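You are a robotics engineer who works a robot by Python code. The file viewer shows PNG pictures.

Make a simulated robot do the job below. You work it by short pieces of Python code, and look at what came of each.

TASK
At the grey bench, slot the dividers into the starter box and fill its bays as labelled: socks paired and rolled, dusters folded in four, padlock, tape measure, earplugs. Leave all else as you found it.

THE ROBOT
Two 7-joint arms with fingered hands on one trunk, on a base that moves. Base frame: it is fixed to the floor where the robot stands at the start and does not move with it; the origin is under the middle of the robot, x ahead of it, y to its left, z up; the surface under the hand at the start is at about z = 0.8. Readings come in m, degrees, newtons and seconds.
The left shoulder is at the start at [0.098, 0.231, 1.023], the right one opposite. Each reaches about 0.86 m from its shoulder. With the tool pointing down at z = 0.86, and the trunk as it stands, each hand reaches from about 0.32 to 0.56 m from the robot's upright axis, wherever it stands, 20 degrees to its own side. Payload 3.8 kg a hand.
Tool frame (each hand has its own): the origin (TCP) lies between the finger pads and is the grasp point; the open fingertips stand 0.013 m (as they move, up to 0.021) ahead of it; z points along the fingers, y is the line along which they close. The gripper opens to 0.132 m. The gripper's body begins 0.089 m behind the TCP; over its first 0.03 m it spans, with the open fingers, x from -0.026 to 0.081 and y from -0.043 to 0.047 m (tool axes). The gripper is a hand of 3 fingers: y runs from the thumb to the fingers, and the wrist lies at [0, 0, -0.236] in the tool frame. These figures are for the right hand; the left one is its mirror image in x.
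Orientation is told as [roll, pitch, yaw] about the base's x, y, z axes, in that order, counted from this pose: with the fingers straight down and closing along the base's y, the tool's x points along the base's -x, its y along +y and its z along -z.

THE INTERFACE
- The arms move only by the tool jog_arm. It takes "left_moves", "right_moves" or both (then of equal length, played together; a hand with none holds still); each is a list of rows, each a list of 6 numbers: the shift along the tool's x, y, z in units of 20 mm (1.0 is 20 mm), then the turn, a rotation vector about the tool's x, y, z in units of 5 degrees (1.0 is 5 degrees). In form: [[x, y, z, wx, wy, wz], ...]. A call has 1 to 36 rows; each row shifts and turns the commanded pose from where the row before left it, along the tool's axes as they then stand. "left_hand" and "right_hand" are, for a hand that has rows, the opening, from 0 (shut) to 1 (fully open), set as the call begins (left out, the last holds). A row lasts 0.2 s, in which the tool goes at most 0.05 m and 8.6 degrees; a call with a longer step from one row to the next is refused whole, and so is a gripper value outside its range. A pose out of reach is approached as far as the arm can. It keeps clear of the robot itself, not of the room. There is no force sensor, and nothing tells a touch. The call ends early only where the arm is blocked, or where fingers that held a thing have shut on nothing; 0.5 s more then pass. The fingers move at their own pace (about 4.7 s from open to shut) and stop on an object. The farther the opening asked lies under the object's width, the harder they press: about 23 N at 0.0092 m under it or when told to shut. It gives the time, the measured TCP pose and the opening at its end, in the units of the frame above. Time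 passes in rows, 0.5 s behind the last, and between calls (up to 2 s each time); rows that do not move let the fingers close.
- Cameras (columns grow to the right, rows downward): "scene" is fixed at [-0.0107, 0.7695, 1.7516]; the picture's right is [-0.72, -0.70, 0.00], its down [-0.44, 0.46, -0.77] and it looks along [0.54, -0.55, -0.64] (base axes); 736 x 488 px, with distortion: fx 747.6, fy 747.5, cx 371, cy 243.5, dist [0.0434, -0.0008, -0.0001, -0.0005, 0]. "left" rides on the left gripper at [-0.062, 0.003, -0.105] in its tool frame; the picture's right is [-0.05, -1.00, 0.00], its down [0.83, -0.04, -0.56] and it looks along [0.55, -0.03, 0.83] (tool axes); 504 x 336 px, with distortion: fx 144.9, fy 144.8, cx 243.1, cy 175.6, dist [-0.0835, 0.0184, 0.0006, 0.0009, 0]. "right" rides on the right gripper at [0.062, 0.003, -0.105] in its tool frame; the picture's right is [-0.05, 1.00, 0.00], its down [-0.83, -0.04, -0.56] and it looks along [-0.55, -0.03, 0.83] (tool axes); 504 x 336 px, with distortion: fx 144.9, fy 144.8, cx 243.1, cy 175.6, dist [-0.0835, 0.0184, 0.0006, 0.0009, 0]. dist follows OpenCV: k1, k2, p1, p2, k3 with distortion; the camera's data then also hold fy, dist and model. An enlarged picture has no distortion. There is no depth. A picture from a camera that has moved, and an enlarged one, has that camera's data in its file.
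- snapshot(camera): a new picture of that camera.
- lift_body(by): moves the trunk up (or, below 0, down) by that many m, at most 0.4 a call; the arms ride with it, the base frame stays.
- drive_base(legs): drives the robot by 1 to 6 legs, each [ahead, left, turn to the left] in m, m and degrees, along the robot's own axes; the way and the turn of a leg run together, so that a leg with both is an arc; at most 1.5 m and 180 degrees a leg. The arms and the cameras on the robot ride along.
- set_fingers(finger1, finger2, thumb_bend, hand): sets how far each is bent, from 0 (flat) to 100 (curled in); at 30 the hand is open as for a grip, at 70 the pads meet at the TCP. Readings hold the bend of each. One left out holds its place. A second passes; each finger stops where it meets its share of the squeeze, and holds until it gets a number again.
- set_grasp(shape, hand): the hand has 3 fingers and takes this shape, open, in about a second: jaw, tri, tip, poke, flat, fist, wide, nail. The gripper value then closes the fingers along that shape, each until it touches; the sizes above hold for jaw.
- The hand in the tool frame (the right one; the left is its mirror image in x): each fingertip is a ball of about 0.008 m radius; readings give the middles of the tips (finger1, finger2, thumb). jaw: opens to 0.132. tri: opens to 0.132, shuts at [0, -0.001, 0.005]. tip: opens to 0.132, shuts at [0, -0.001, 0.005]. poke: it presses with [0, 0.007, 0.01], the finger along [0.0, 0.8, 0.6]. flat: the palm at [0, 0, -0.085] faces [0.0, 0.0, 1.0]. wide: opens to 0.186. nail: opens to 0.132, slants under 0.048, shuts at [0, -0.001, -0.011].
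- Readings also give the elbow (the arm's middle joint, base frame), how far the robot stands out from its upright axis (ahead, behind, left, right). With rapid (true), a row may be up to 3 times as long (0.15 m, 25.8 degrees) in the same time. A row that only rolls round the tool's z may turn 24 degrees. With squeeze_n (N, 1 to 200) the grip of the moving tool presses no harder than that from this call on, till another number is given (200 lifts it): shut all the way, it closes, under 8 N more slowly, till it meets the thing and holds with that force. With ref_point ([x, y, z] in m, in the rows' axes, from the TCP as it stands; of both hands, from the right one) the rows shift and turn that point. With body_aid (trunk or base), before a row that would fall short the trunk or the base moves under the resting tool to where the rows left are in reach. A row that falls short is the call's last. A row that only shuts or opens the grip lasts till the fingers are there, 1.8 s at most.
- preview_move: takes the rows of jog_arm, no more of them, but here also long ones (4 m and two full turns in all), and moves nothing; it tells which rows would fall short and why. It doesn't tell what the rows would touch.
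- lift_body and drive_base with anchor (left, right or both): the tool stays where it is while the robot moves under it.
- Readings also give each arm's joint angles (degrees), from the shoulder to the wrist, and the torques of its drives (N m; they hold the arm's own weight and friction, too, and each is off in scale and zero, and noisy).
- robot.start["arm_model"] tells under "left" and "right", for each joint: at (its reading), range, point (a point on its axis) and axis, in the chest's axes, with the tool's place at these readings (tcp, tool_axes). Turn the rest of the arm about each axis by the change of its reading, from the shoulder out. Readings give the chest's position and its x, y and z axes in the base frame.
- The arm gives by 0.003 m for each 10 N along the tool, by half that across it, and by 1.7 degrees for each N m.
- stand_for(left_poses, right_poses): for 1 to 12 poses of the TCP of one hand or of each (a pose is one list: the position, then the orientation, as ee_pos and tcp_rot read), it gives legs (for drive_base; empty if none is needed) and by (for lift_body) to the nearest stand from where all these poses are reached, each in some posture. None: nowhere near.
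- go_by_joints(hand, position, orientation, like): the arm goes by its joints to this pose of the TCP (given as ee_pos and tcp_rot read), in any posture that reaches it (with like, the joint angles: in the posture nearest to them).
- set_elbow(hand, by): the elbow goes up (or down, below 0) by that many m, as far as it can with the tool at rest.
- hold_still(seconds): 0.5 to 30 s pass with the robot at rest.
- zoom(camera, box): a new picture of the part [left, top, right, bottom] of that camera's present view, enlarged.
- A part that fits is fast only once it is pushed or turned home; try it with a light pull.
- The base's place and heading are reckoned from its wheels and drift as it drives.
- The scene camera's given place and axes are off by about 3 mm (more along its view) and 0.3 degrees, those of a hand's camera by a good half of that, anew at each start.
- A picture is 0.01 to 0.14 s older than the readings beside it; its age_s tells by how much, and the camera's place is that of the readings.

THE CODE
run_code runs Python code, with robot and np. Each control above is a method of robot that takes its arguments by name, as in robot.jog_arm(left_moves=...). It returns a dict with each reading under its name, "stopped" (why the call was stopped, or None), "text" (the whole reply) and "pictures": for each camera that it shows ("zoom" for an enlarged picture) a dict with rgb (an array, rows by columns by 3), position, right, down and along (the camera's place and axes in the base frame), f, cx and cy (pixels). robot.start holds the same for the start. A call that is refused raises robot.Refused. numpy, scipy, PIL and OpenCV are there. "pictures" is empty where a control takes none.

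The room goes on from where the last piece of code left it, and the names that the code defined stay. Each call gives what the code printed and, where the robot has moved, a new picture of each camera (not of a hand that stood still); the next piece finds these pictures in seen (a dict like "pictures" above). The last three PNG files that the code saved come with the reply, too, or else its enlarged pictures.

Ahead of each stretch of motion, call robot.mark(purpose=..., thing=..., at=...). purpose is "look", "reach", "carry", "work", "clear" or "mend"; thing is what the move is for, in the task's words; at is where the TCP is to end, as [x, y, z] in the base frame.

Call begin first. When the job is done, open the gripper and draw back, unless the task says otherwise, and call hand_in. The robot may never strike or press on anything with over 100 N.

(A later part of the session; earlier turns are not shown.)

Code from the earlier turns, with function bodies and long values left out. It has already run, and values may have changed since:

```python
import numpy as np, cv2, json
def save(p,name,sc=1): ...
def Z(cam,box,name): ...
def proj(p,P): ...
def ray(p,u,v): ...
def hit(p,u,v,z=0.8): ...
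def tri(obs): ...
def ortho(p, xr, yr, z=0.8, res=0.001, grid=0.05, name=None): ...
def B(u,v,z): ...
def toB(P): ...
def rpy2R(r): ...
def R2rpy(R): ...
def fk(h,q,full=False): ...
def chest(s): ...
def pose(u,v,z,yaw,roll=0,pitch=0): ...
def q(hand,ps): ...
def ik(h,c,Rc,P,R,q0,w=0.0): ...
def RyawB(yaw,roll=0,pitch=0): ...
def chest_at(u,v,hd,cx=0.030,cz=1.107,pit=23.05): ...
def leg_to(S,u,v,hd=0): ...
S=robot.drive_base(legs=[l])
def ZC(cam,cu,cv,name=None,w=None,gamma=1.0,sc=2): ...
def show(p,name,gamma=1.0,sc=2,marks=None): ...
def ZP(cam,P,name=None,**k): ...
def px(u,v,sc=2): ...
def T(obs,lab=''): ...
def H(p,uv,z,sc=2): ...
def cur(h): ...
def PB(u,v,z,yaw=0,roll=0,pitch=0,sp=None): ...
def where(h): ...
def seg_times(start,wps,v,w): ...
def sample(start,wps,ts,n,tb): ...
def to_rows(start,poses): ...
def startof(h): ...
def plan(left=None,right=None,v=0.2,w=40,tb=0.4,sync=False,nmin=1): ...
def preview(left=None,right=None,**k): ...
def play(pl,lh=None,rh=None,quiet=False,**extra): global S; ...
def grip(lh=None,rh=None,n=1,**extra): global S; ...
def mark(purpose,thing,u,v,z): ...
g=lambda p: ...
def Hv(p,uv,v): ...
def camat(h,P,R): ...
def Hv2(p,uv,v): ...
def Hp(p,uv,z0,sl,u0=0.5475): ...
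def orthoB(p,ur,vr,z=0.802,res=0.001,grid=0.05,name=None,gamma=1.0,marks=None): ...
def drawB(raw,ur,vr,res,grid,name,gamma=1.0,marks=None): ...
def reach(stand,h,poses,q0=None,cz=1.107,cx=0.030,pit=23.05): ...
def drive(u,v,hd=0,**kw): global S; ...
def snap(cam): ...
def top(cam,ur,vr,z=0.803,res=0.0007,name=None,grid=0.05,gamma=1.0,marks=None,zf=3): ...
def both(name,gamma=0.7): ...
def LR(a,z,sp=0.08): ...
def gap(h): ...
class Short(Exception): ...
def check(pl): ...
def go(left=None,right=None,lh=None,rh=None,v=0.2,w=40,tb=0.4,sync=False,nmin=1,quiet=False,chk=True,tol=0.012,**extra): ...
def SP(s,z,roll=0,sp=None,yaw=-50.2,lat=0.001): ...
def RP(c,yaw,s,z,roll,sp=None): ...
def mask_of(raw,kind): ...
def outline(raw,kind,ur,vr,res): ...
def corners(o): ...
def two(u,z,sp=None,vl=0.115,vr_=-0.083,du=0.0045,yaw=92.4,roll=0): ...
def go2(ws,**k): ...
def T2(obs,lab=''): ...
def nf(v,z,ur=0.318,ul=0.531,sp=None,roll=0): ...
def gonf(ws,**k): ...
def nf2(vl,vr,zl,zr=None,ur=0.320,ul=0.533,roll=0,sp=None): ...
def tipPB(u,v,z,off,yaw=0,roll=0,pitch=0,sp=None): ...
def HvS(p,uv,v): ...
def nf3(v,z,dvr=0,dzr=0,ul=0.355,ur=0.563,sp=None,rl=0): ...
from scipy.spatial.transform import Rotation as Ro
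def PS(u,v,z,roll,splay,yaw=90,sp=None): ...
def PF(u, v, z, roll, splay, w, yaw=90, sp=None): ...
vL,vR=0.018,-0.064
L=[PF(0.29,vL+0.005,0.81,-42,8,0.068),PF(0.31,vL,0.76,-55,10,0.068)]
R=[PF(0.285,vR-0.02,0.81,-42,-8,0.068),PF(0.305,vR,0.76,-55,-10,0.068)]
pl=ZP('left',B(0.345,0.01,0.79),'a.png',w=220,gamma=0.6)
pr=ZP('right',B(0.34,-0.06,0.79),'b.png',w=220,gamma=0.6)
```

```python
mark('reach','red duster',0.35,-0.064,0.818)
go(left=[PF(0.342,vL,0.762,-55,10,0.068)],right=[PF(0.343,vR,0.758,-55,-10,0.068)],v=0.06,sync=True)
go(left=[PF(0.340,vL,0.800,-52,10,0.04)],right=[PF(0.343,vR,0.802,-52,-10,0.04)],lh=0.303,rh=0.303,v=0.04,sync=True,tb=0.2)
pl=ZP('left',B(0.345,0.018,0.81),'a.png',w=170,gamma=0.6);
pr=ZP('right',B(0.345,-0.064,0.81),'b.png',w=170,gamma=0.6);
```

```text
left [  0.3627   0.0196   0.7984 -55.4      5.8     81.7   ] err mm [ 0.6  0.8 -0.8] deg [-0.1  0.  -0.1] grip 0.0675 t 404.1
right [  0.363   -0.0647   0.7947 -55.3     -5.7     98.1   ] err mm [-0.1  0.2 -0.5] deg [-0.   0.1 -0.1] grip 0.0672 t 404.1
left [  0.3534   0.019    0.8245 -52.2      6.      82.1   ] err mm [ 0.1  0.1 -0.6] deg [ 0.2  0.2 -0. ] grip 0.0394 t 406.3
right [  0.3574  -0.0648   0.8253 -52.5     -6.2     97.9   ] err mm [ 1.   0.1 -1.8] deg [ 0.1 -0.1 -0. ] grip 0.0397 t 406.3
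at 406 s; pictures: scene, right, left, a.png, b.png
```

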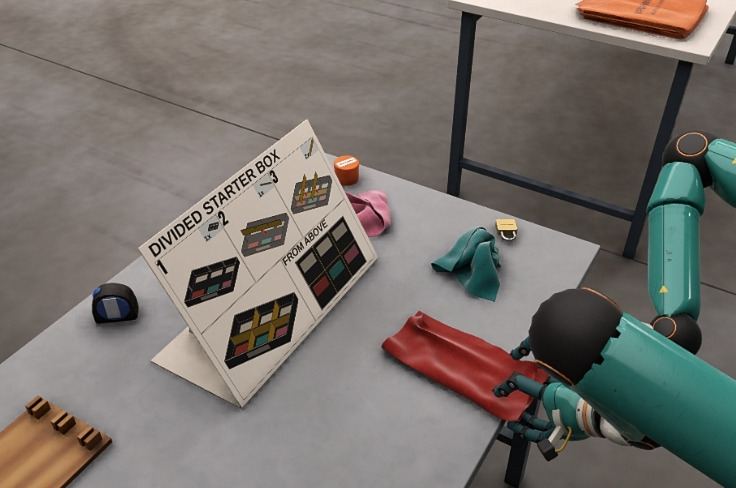

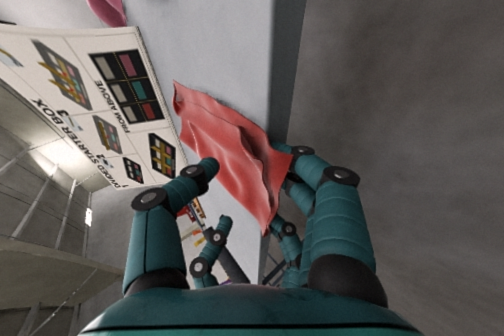

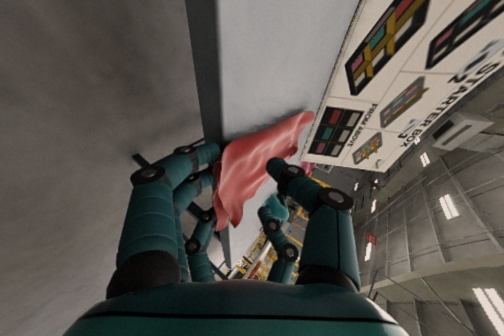

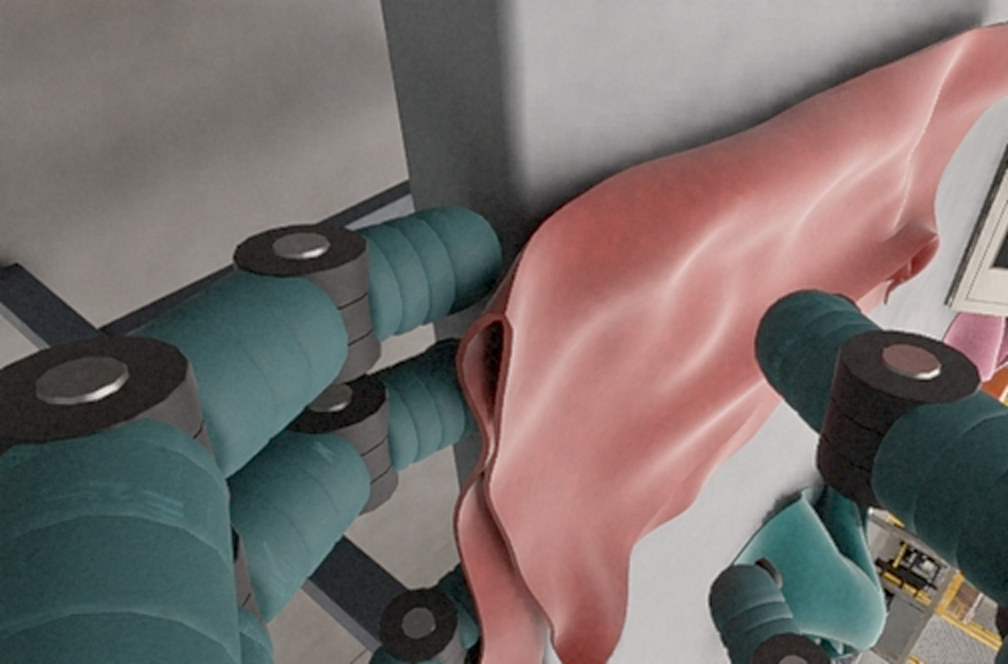

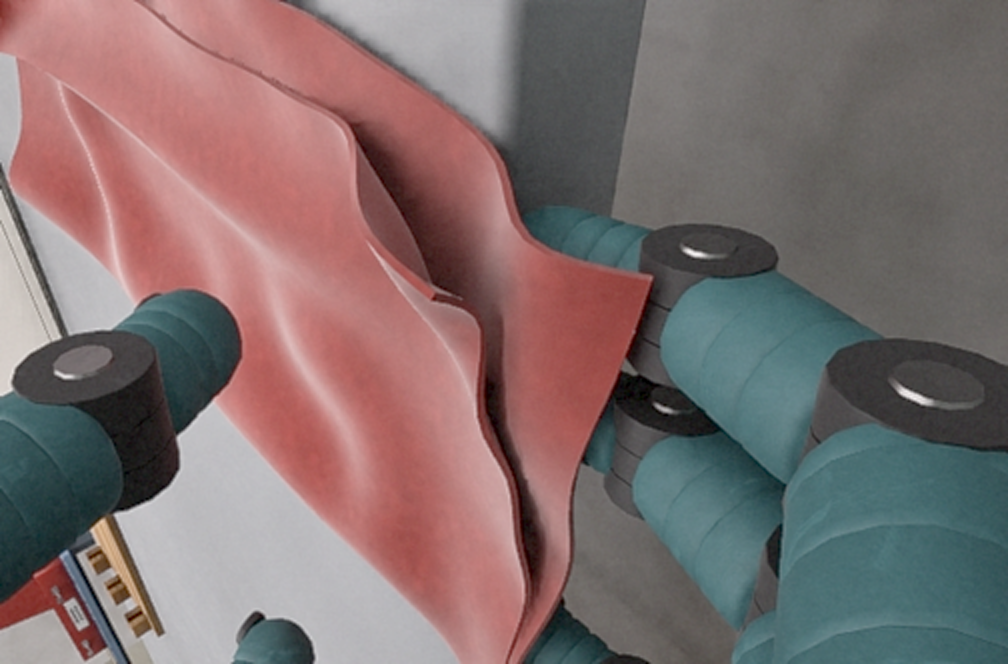

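```python
go(left=[PS(0.346,vL-0.005,0.818,-50,10)],right=[PS(0.353,vR-0.001,0.820,-50,-10)],lh=0,rh=0,v=0.012,sync=True,tb=0.1,nmin=8)
print(gap('left'),gap('right'))
mark('work','red duster',0.37,-0.064,0.86)
go(left=[PS(0.362,vL-0.005,0.86,-42,10)],right=[PS(0.365,vR-0.001,0.86,-42,-10)],v=0.08,sync=True)
print(gap('left'),gap('right'))
pl=ZP('left',B(0.36,0.013,0.85),'a.png',w=170,gamma=0.6);
pr=ZP('right',B(0.365,-0.064,0.85),'b.png',w=170,gamma=0.6);
```

```text
left [  0.3465   0.0127   0.8174 -50.5      6.5     82.4   ] err mm [ 0.5 -0.3 -0.6] deg [-0.1 -0.1  0.1] grip 0.0 t 408.5
right [  0.3531  -0.0654   0.8186 -50.7     -6.5     97.8   ] err mm [ 0.1 -0.4 -1.4] deg [ 0.1 -0.3  0.1] grip 0.0 t 408.5
[0.0127 0.0123] [0.0189 0.0101]
left [  0.362    0.0133   0.8588 -42.4      7.3     83.4   ] err mm [-0.   0.3 -1.2] deg [0.1 0.  0.1] grip 0.0 t 410.2
right [  0.3651  -0.0649   0.859  -42.4     -7.4     96.8   ] err mm [ 0.1  0.1 -1. ] deg [-0.   0.   0.1] grip 0.0 t 410.2
[0.0118 0.0096] [0.0131 0.0088]
at 410 s; pictures: scene, right, left, a.png, b.png
```

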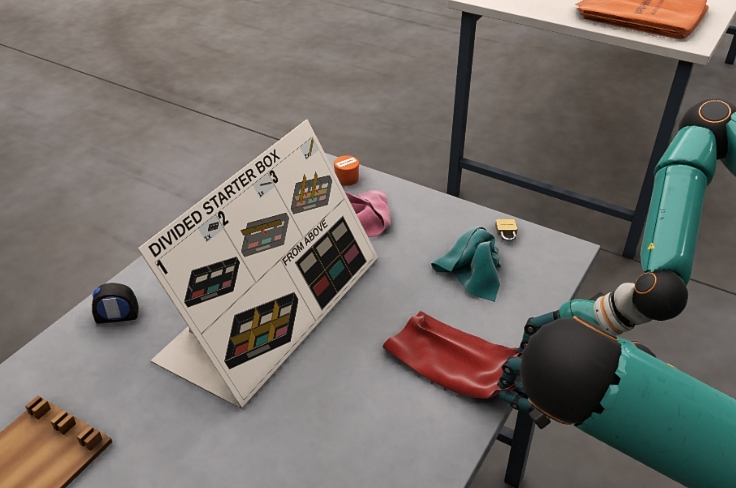

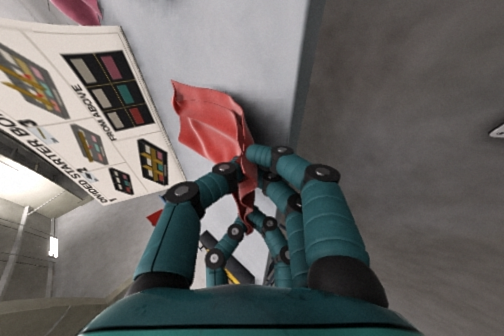

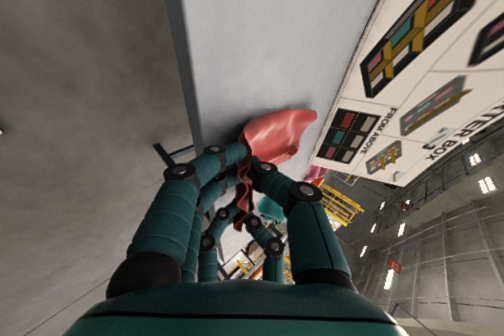

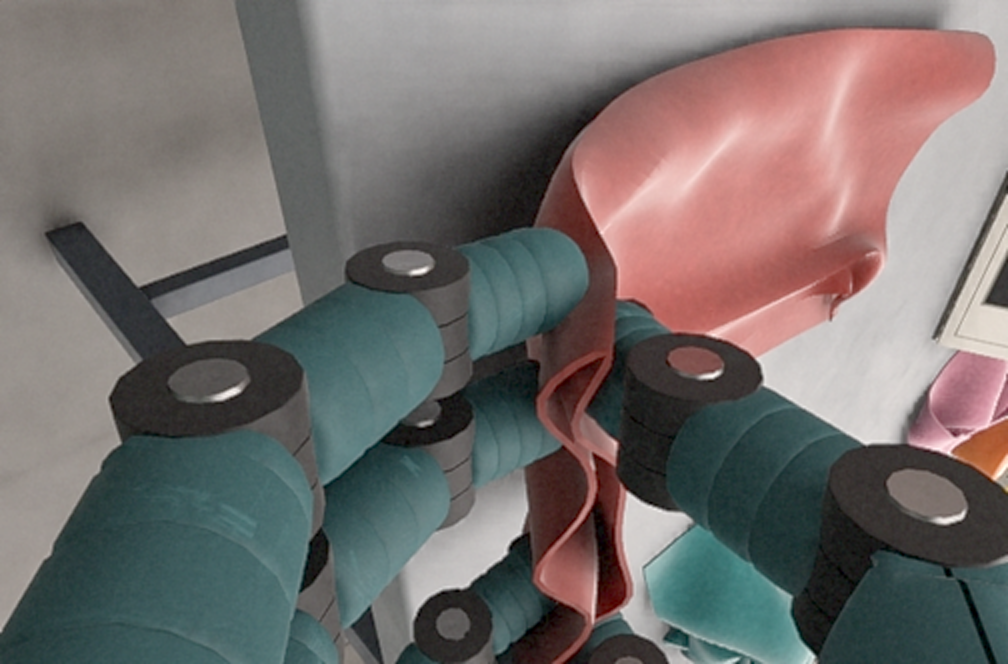

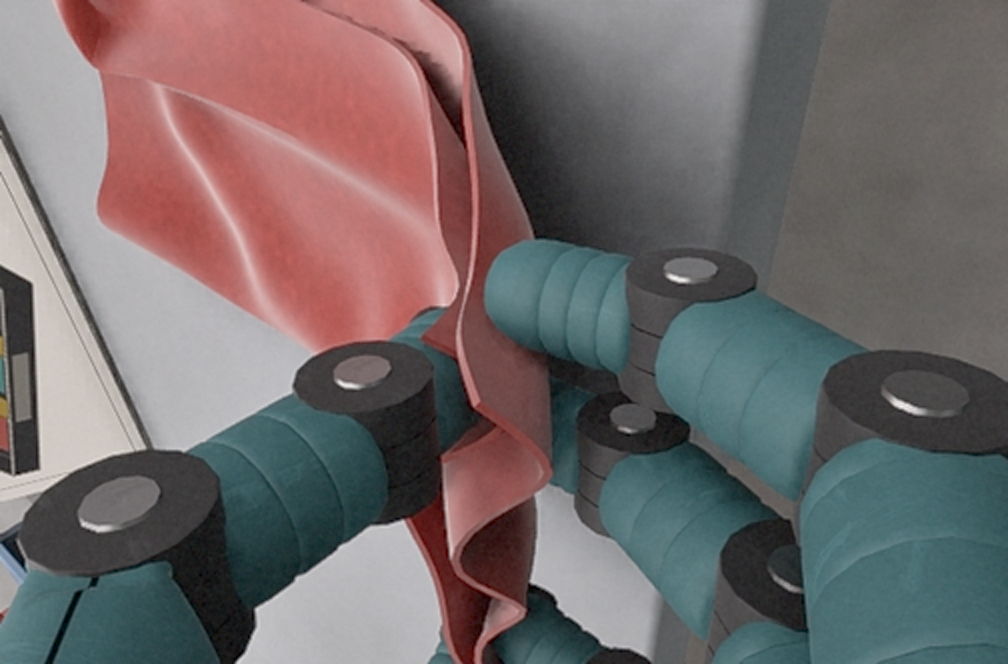

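```python
def pair(u,z,roll,vc,half=0.039,spl=10,sp=None,du=0.003,yaw=90):
    return PS(u,vc+half,z,roll,spl,sp=sp,yaw=yaw),PS(u+du,vc-half,z,roll,-spl,sp=sp,yaw=yaw)
mark('carry','red duster',0.47,1.143,1.14)
gonf([pair(0.41,0.97,-22,-0.026),pair(0.40,1.07,-8,-0.026),pair(0.34,1.15,-5,-0.026)],v=0.15)
print(gap('left'),gap('right'))
pl=ZP('left',B(0.35,-0.026,0.95),'a.png',w=170,gamma=0.6);
pr=ZP('right',B(0.35,-0.026,0.95),'b.png',w=170,gamma=0.6);
ps=ZP('scene',B(0.35,-0.026,1.0),'c.png',w=330,gamma=0.6);
```

```text
left [ 0.3406  0.0127  1.1494 -5.1     9.9    89.2   ] err mm [ 0.6 -0.3 -0.6] deg [ 0.1 -0.   0.1] grip 0.0 t 413.4
right [  0.3429  -0.0654   1.1489  -5.3    -10.1     90.9   ] err mm [-0.1 -0.4 -1.1] deg [ 0.1 -0.2 -0. ] grip 0.0 t 413.4
[0.0118 0.0096] [0.0131 0.0099]
at 415 s; pictures: scene, right, left, a.png, b.png, c.png
```

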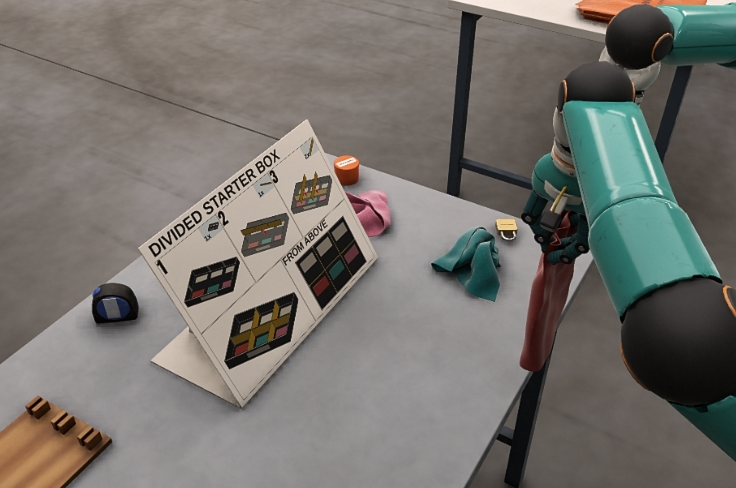

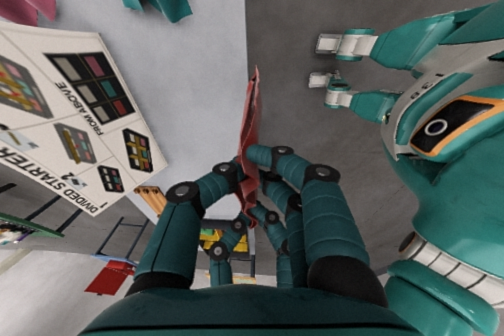

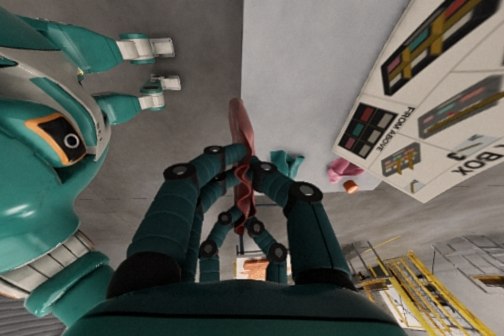

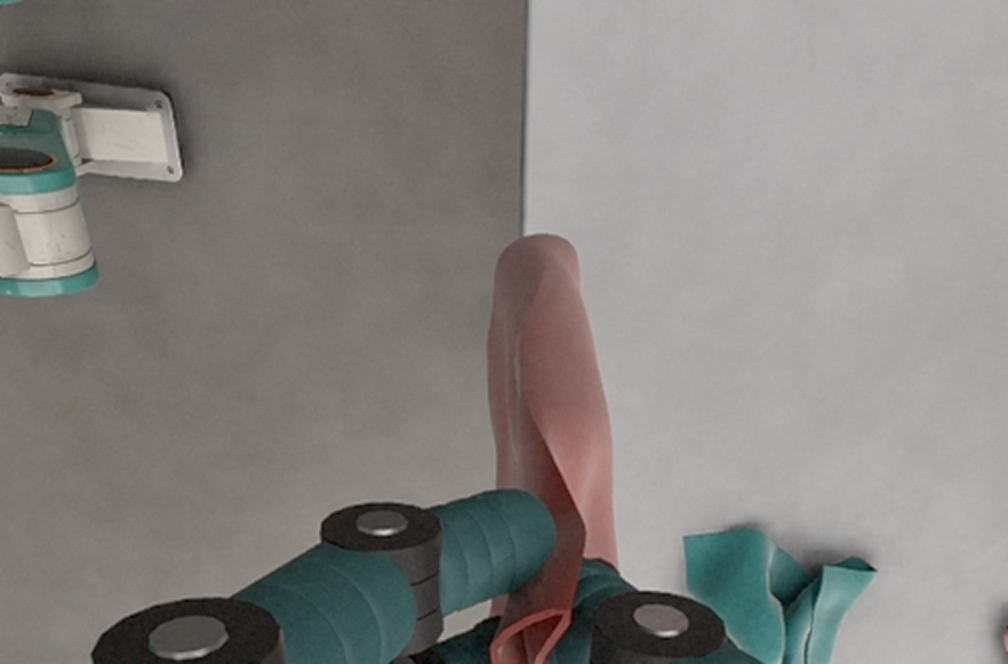

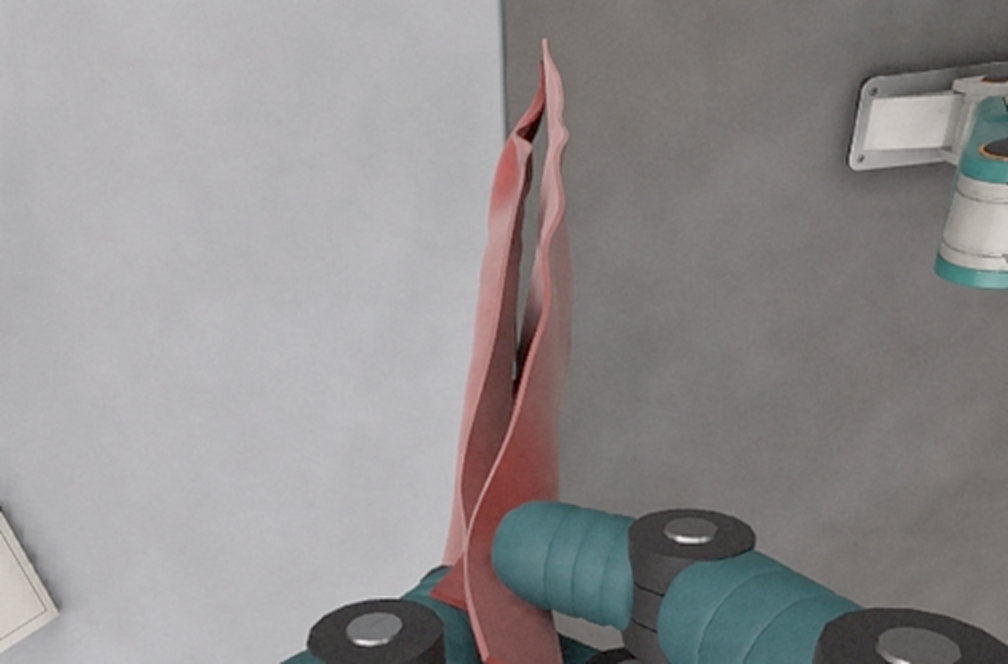

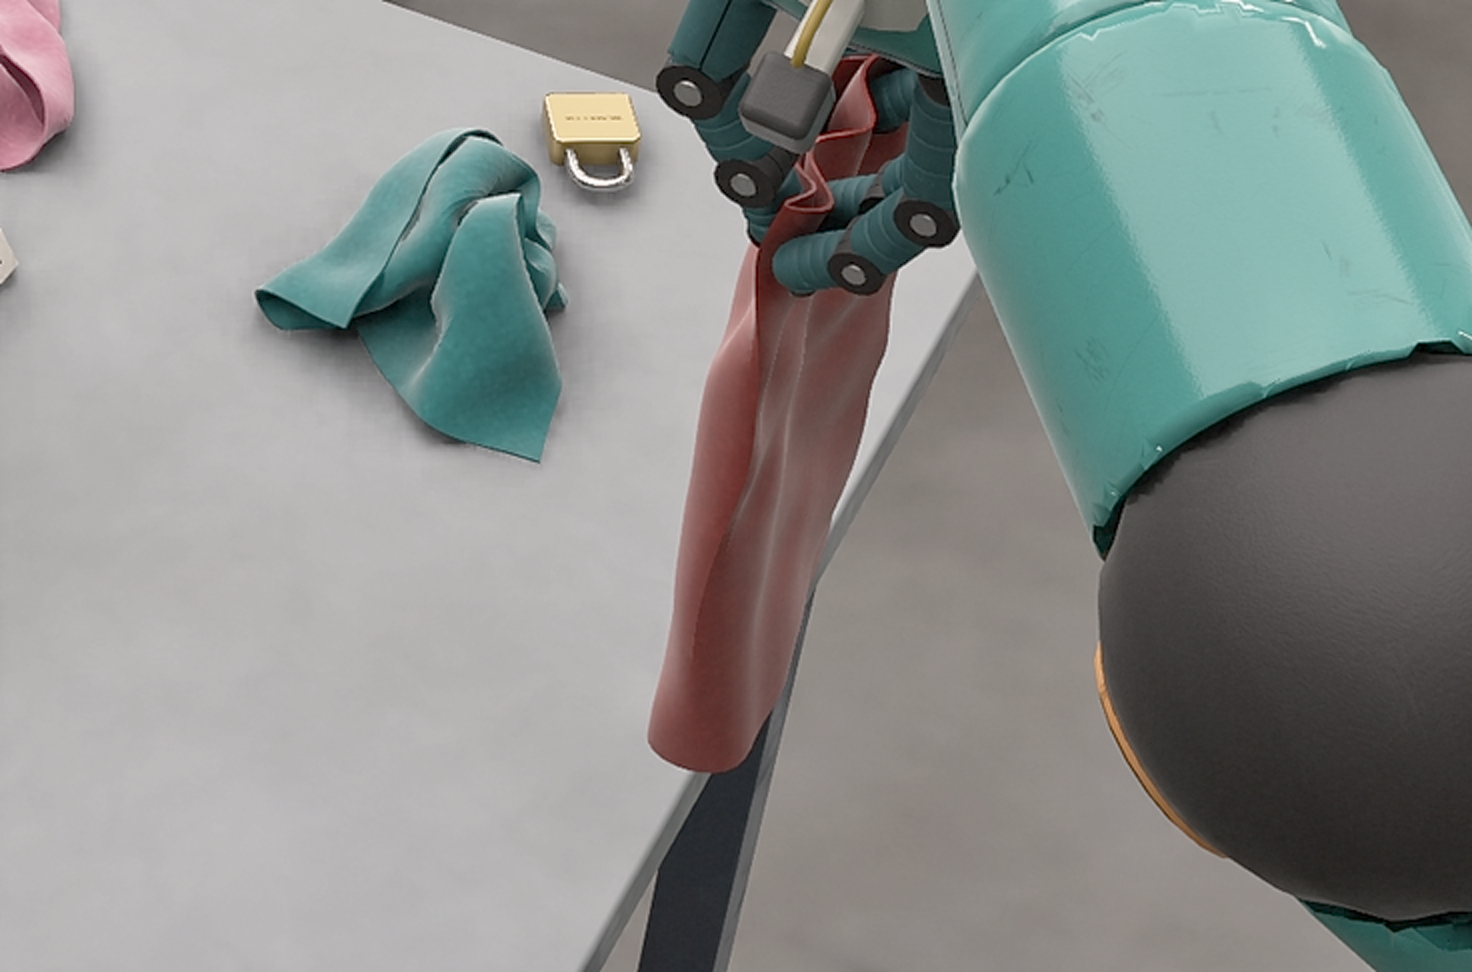

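```python
drive(-0.015,1.143,0)
print(where('left'),where('right'),gap('left'),gap('right'))
r=top('left',(0.35,0.80),(0.85,1.30),z=0.865,res=0.0006,name='tl.png',grid=0.05,gamma=0.7)
r=top('right',(0.35,0.80),(0.85,1.30),z=0.865,res=0.0006,name='tr.png',grid=0.05,gamma=0.7)
```

```text
base [-0.0206  1.1604] 0.6 None t 425.5
[ 0.4584  1.2009  1.1491 -5.1     9.9    89.9   ] [  0.4618   1.1232   1.1484  -5.3    -10.      91.6   ] [0.0118 0.0096] [0.0131 0.0099]
at 426 s; pictures: scene, right, left, tl.png, tr.png
```

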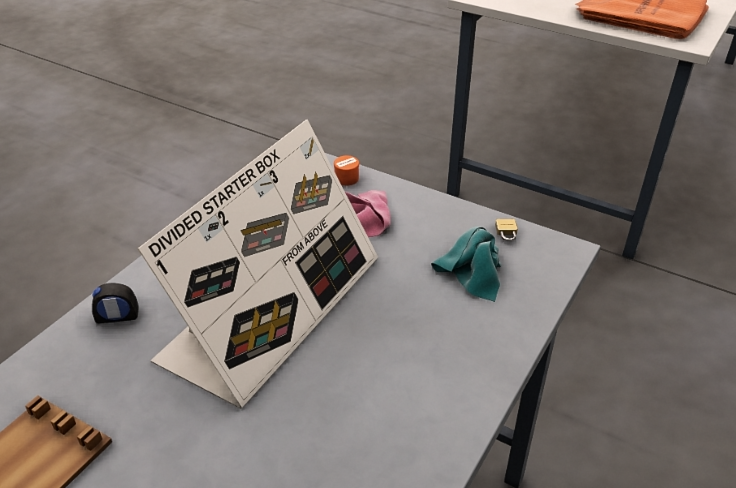

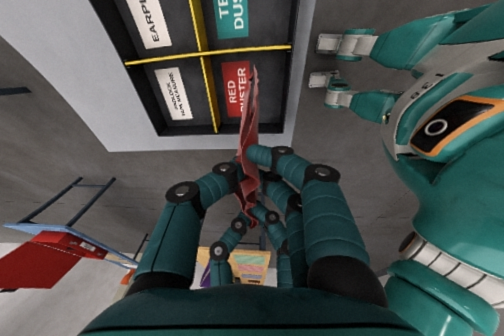

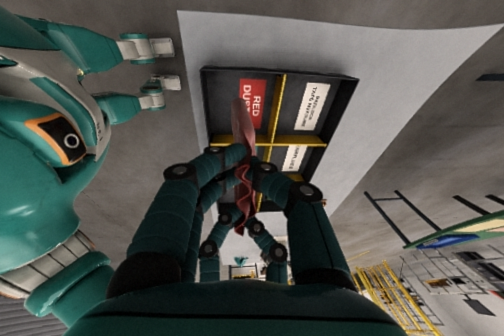

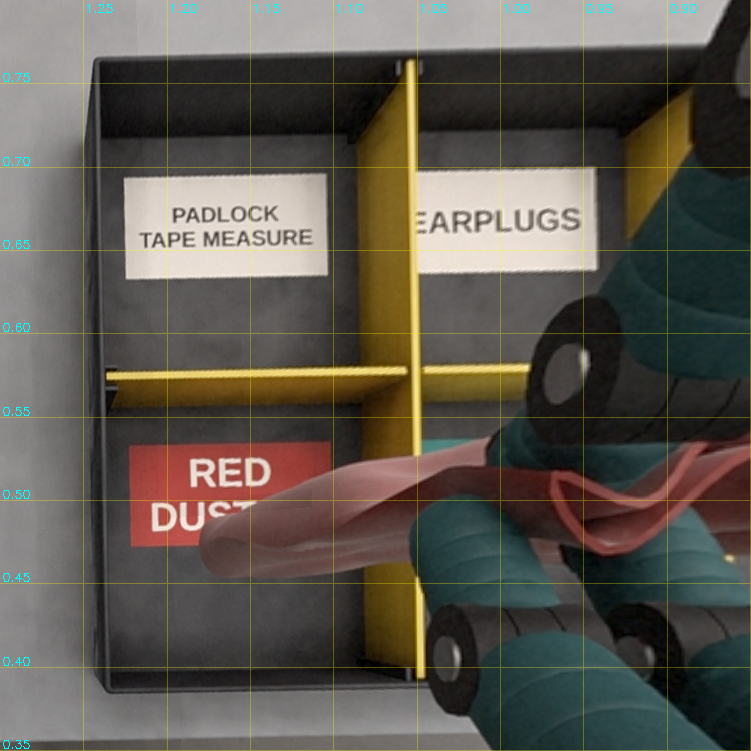

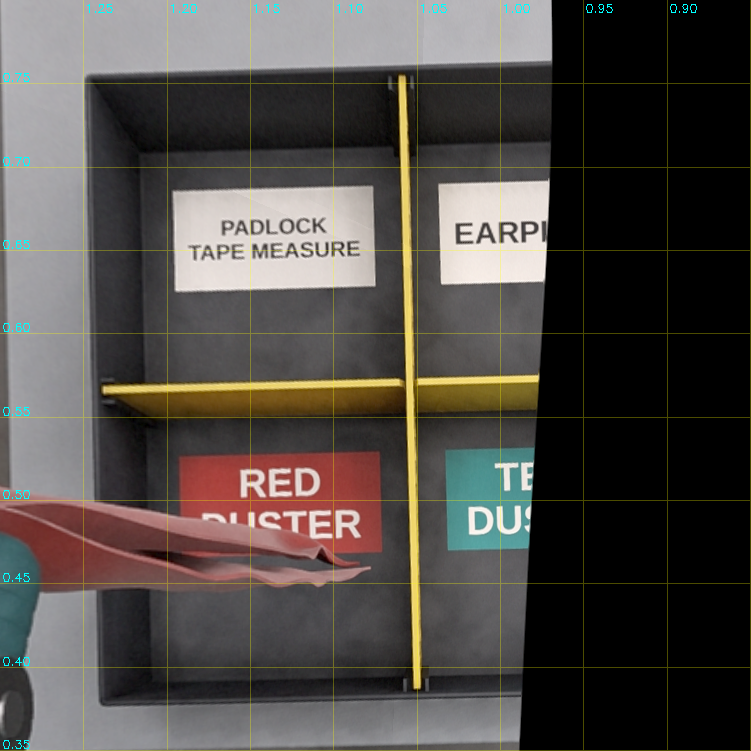

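```python
def pair2(u,z,roll,vc,dz=0,dul=0,half=0.039,sp=None):
    return PS(u+0.002+dul,vc+half,z+dz/2,roll,10,sp=sp,yaw=91),PS(u-0.001,vc-half,z-dz/2,roll,-10,sp=sp,yaw=91)
mark('work','red duster',0.565,1.148,0.90)
gonf([pair2(0.427,1.10,-3,1.148,dz=0.008),pair2(0.432,1.045,0,1.148,dz=0.008),pair2(0.50,0.985,8,1.148,dz=0.008),pair2(0.565,0.905,5,1.148,dz=0.008)],v=0.1)
r=top('left',(0.35,0.62),(1.0,1.28),z=0.808,res=0.0004,name='tl.png',grid=0.05,gamma=0.7)
r=top('right',(0.35,0.62),(1.0,1.28),z=0.808,res=0.0004,name='tr.png',grid=0.05,gamma=0.7)
```

```text
left [ 0.5665  1.1869  0.9083  5.4     9.9    91.9   ] err mm [-0.5 -0.1 -0.7] deg [ 0.1  0.3 -0. ] grip 0.0 t 430.4
right [ 0.5636  1.1086  0.902   5.3    -9.9    90.1   ] err mm [-0.4 -0.4  1. ] deg [-0.1  0.2  0. ] grip 0.0 t 430.4
at 430 s; pictures: scene, right, left, tl.png, tr.png
```

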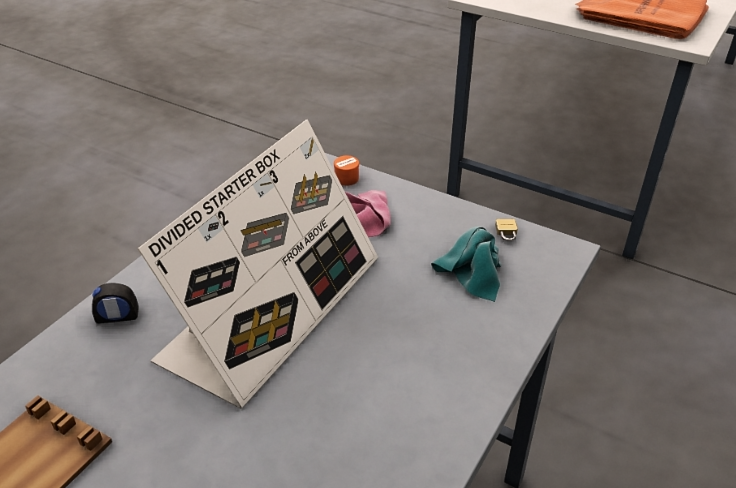

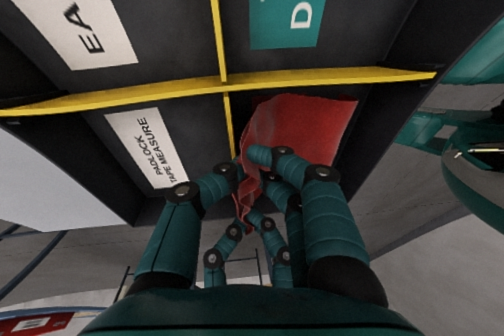

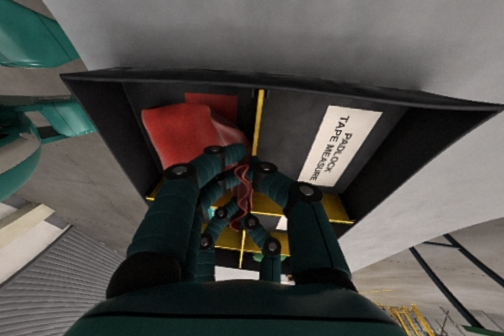

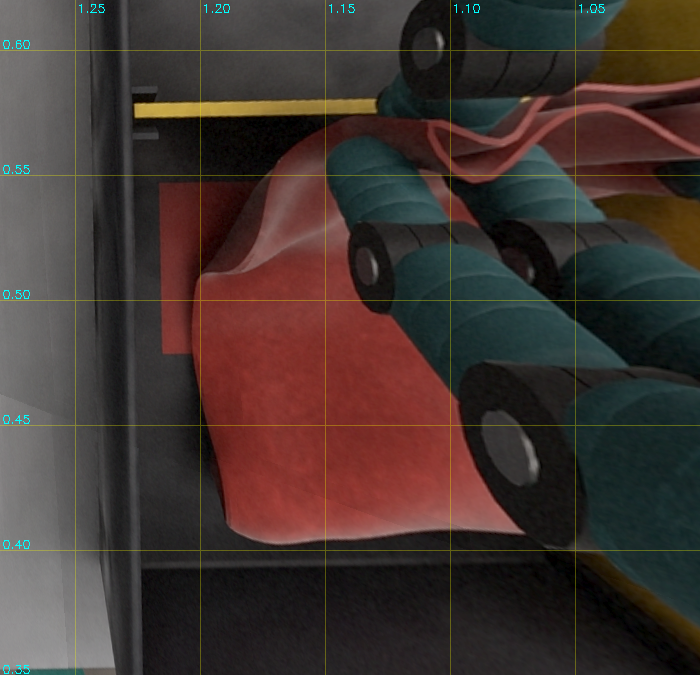

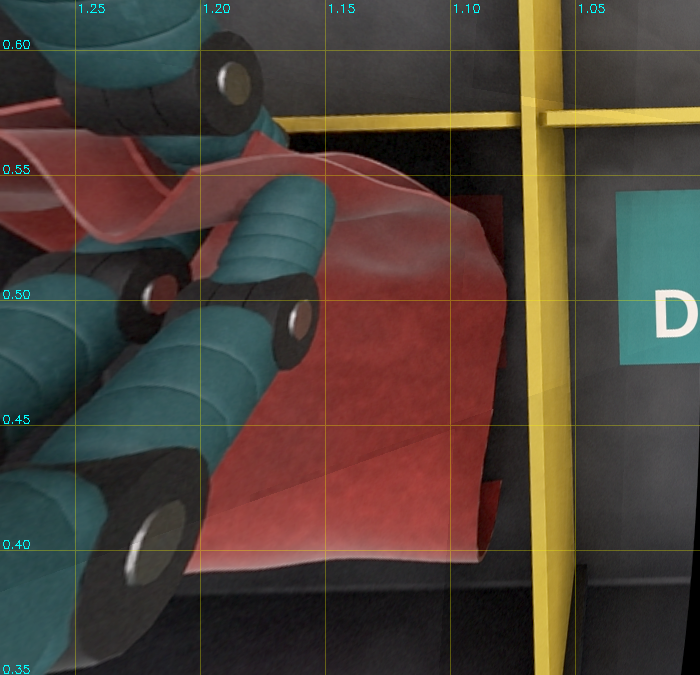

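```python
pl=ZP('left',B(0.46,1.19,0.81),'a.png',w=150,gamma=0.55);
pr=ZP('right',B(0.46,1.10,0.81),'b.png',w=150,gamma=0.55);
```

```text
at 430 s; pictures: a.png, b.png
```

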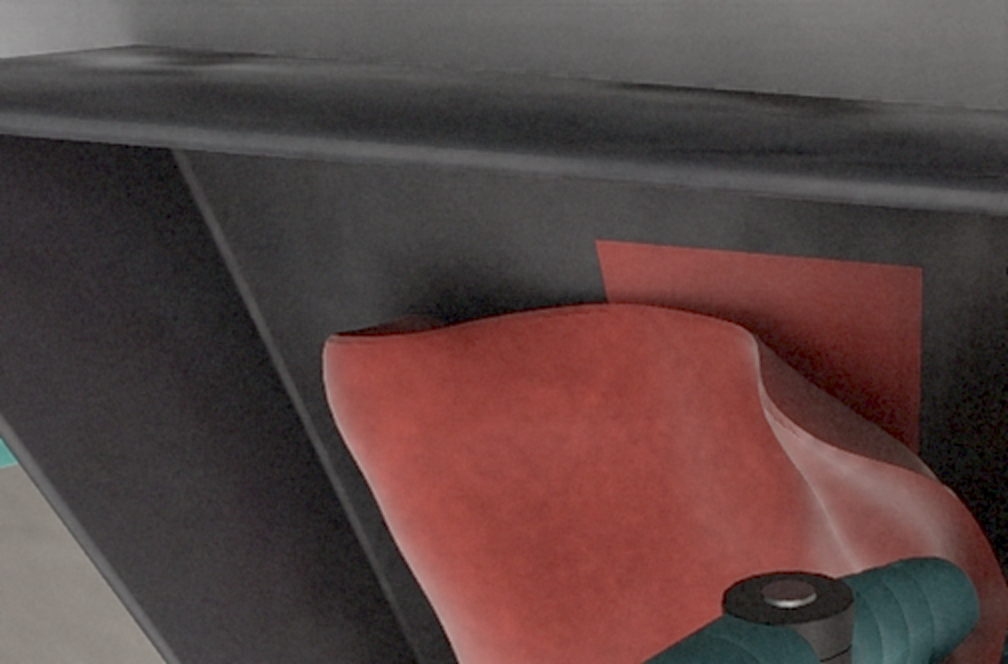

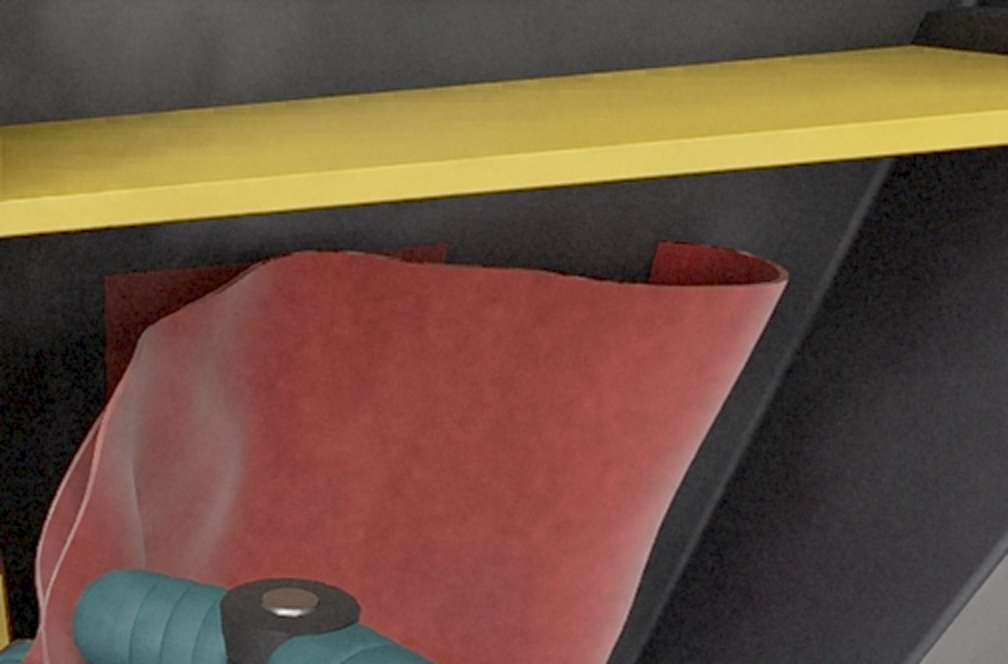

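```python
mark('mend','red duster',0.41,1.148,1.07)
gonf([pair2(0.50,0.99,5,1.148,dz=0.008),pair2(0.445,1.055,5,1.148,dz=0.008),pair2(0.415,1.075,8,1.148,dz=0.008)],v=0.12)
pl=ZP('left',B(0.42,1.17,0.85),'a.png',w=110,gamma=0.55);
pr=ZP('right',B(0.42,1.10,0.85),'b.png',w=110,gamma=0.55);
```

```text
left [ 0.4171  1.1866  1.0785  8.1     9.8    92.5   ] err mm [ 0.1 -0.4 -0.5] deg [ 0.1 -0.   0.1] grip 0.0 t 433.3
right [  0.4136   1.1087   1.0721   8.     -10.1     89.5   ] err mm [-0.4 -0.3  1.1] deg [ 0.2 -0.1 -0.1] grip 0.0 t 433.3
at 434 s; pictures: scene, right, left, a.png, b.png
```

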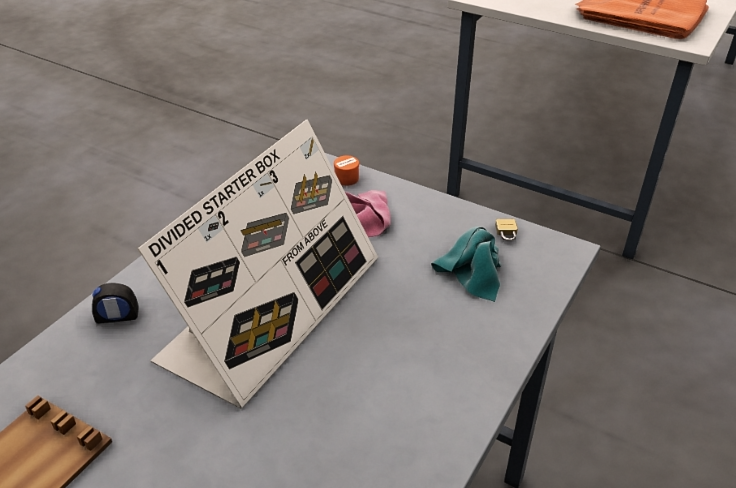

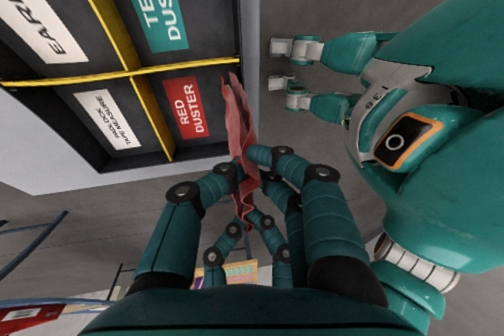

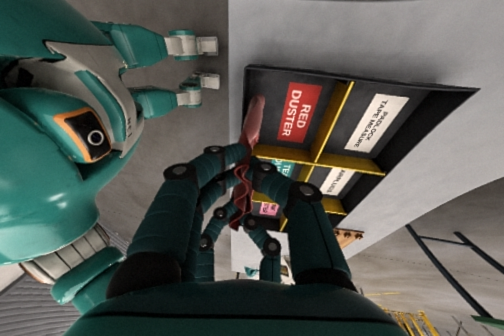

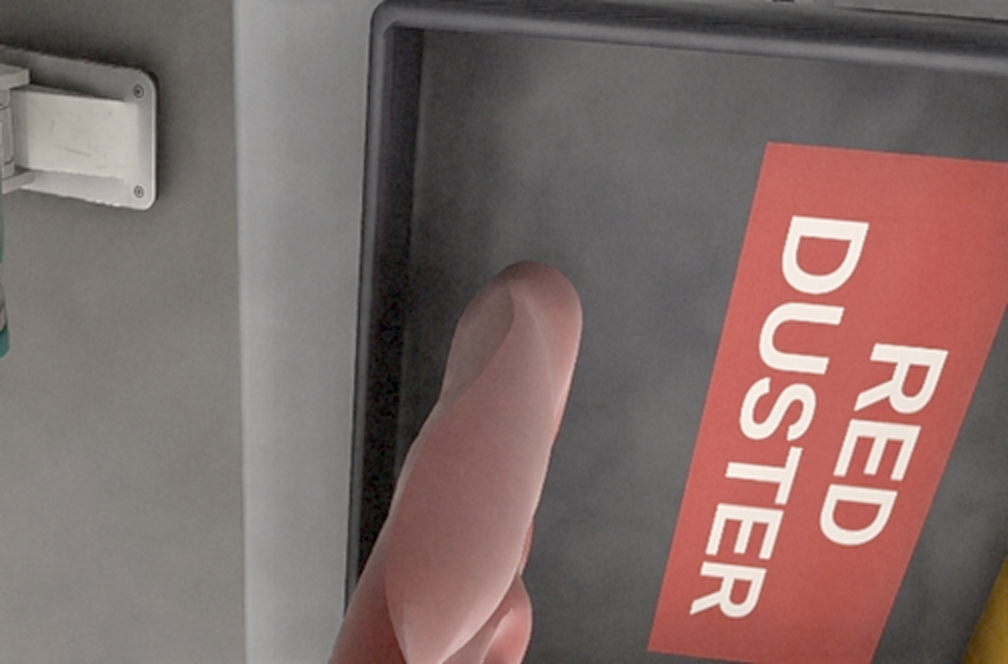

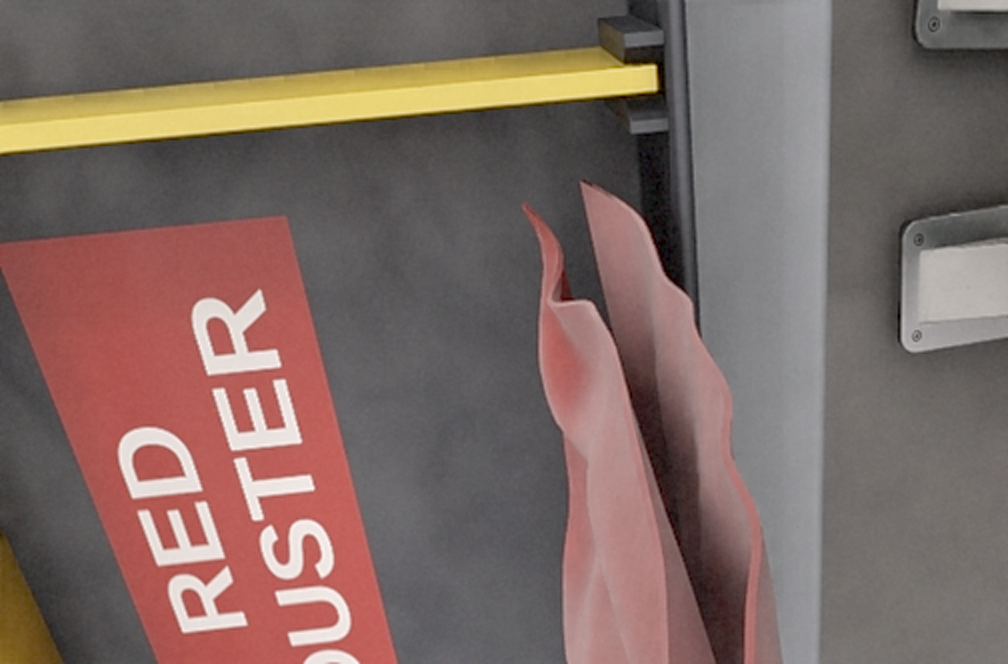

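```python
for v in (0.0,0.01,0.02,0.03): print(v,HvS(ps,(700,770),v))
for z in (0.82,0.83,0.84): print(z,H(pl,(530,262),z),H(pr,(583,182),z),H(pr,(525,205),z))
print(toB(pl['position']),toB(pr['position']))
```

```text
0.0 [0.3396 0.     0.8969]
0.01 [0.3372 0.01   0.9082]
0.02 [0.3348 0.02   0.9196]
0.03 [0.3324 0.03   0.9309]
0.82 [0.4225 1.1838 0.82  ] [0.3998 1.0714 0.82  ] [0.414 1.075 0.82 ]
0.83 [0.4226 1.1861 0.83  ] [0.4005 1.0702 0.83  ] [0.4143 1.0737 0.83  ]
0.84 [0.4227 1.1885 0.84  ] [0.4012 1.069  0.84  ] [0.4146 1.0724 0.84  ]
[0.4253 1.2665 1.1708] [0.4235 1.0305 1.1634]
at 434 s; pictures: none, as the robot has not moved
```

```python
mark('work','red duster',0.57,1.15,0.905)
gonf([pair2(0.422,1.056,10,1.156,dz=0.008),pair2(0.452,1.044,12,1.156,dz=0.008),pair2(0.48,1.028,12,1.156,dz=0.008),pair2(0.555,0.945,10,1.152,dz=0.008),pair2(0.572,0.905,3,1.15,dz=0.008)],v=0.1,tb=0.3)
r=top('left',(0.35,0.62),(1.0,1.28),z=0.808,res=0.0004,name='tl.png',grid=0.05,gamma=0.7)
r=top('right',(0.35,0.62),(1.0,1.28),z=0.808,res=0.0004,name='tr.png',grid=0.05,gamma=0.7)
```

```text
left [ 0.5735  1.1886  0.9086  3.1     9.9    91.3   ] err mm [-0.5 -0.4 -0.4] deg [ 0.1  0.1 -0.2] grip 0.0 t 437.4
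right [  0.5711   1.1105   0.9014   3.1    -10.      90.6   ] err mm [ 0.1 -0.5  0.4] deg [0.  0.1 0.1] grip 0.0 t 437.4
at 437 s; pictures: scene, right, left, tl.png, tr.png
```

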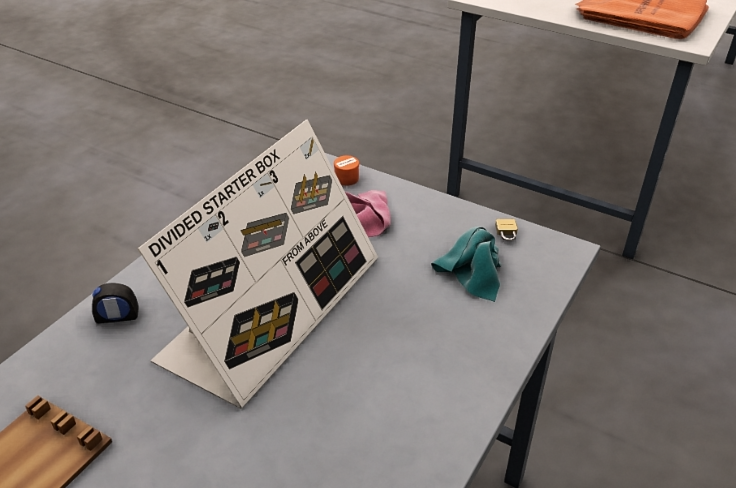

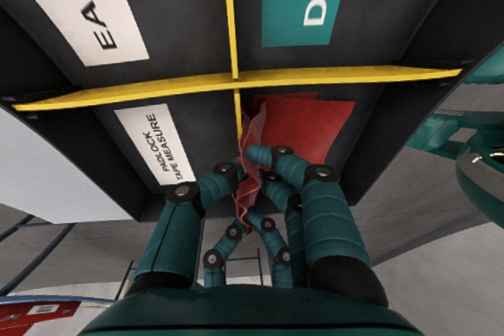

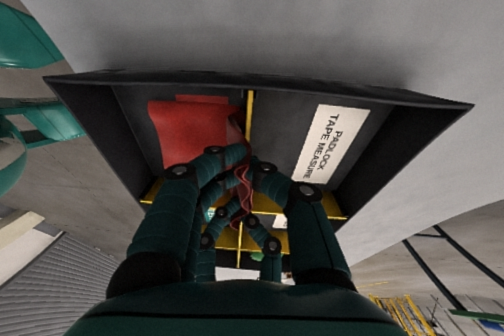

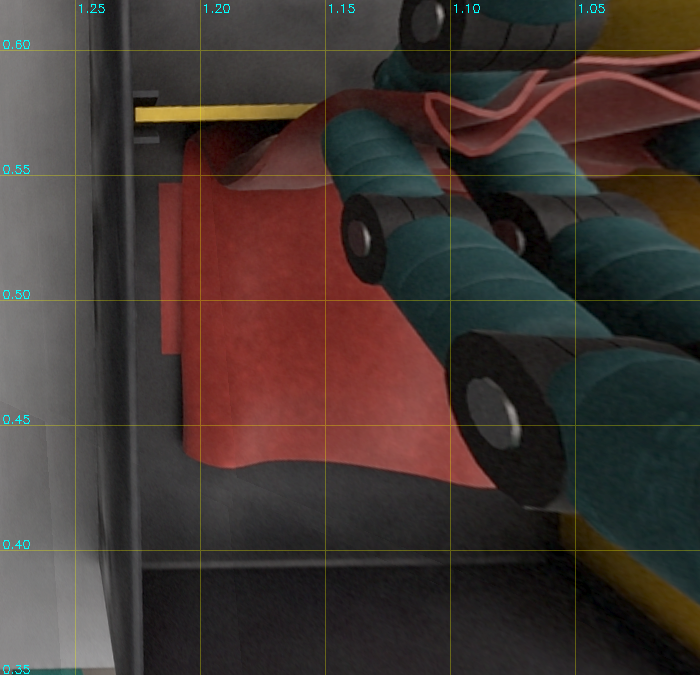

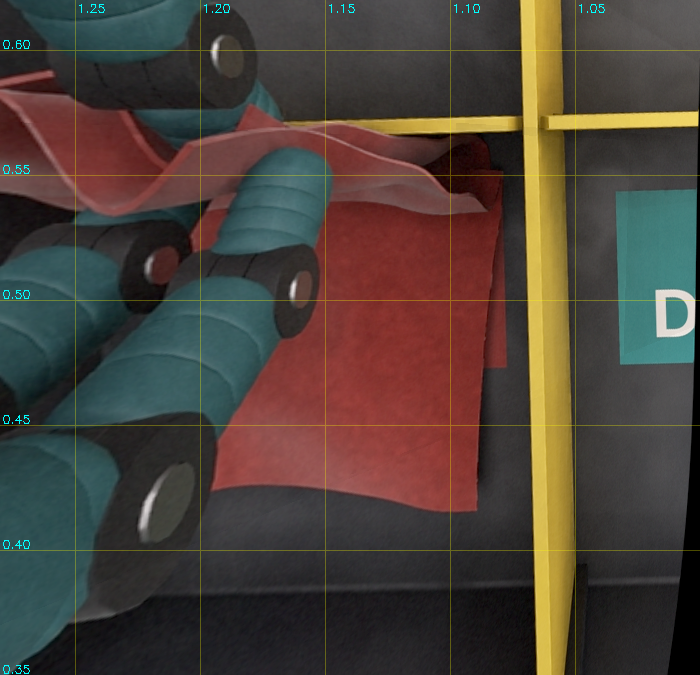

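```python
mark('work','red duster',0.447,1.11,0.836)
gonf([pair2(0.525,0.898,0,1.149,dz=0.005,dul=0.003),pair2(0.488,0.868,0,1.148,dz=0.002,dul=0.006),pair2(0.448,0.836,0,1.148,dz=0.002,dul=0.007)],v=0.08,tb=0.3)
pl=ZP('left',B(0.48,1.19,0.82),'a.png',w=260,gamma=0.55);
pr=ZP('right',B(0.48,1.10,0.82),'b.png',w=260,gamma=0.55);
```

```text
left [ 0.4567  1.1867  0.8365  0.3    10.1    90.8   ] err mm [-0.3 -0.3 -0.5] deg [-0.1  0.3 -0.3] grip 0.0 t 440.0
right [ 0.4466  1.1085  0.8365  0.     -9.9    91.1   ] err mm [-0.4 -0.5  1.5] deg [-0.1 -0.   0.1] grip 0.0 t 440.0
at 440 s; pictures: scene, right, left, a.png, b.png
```

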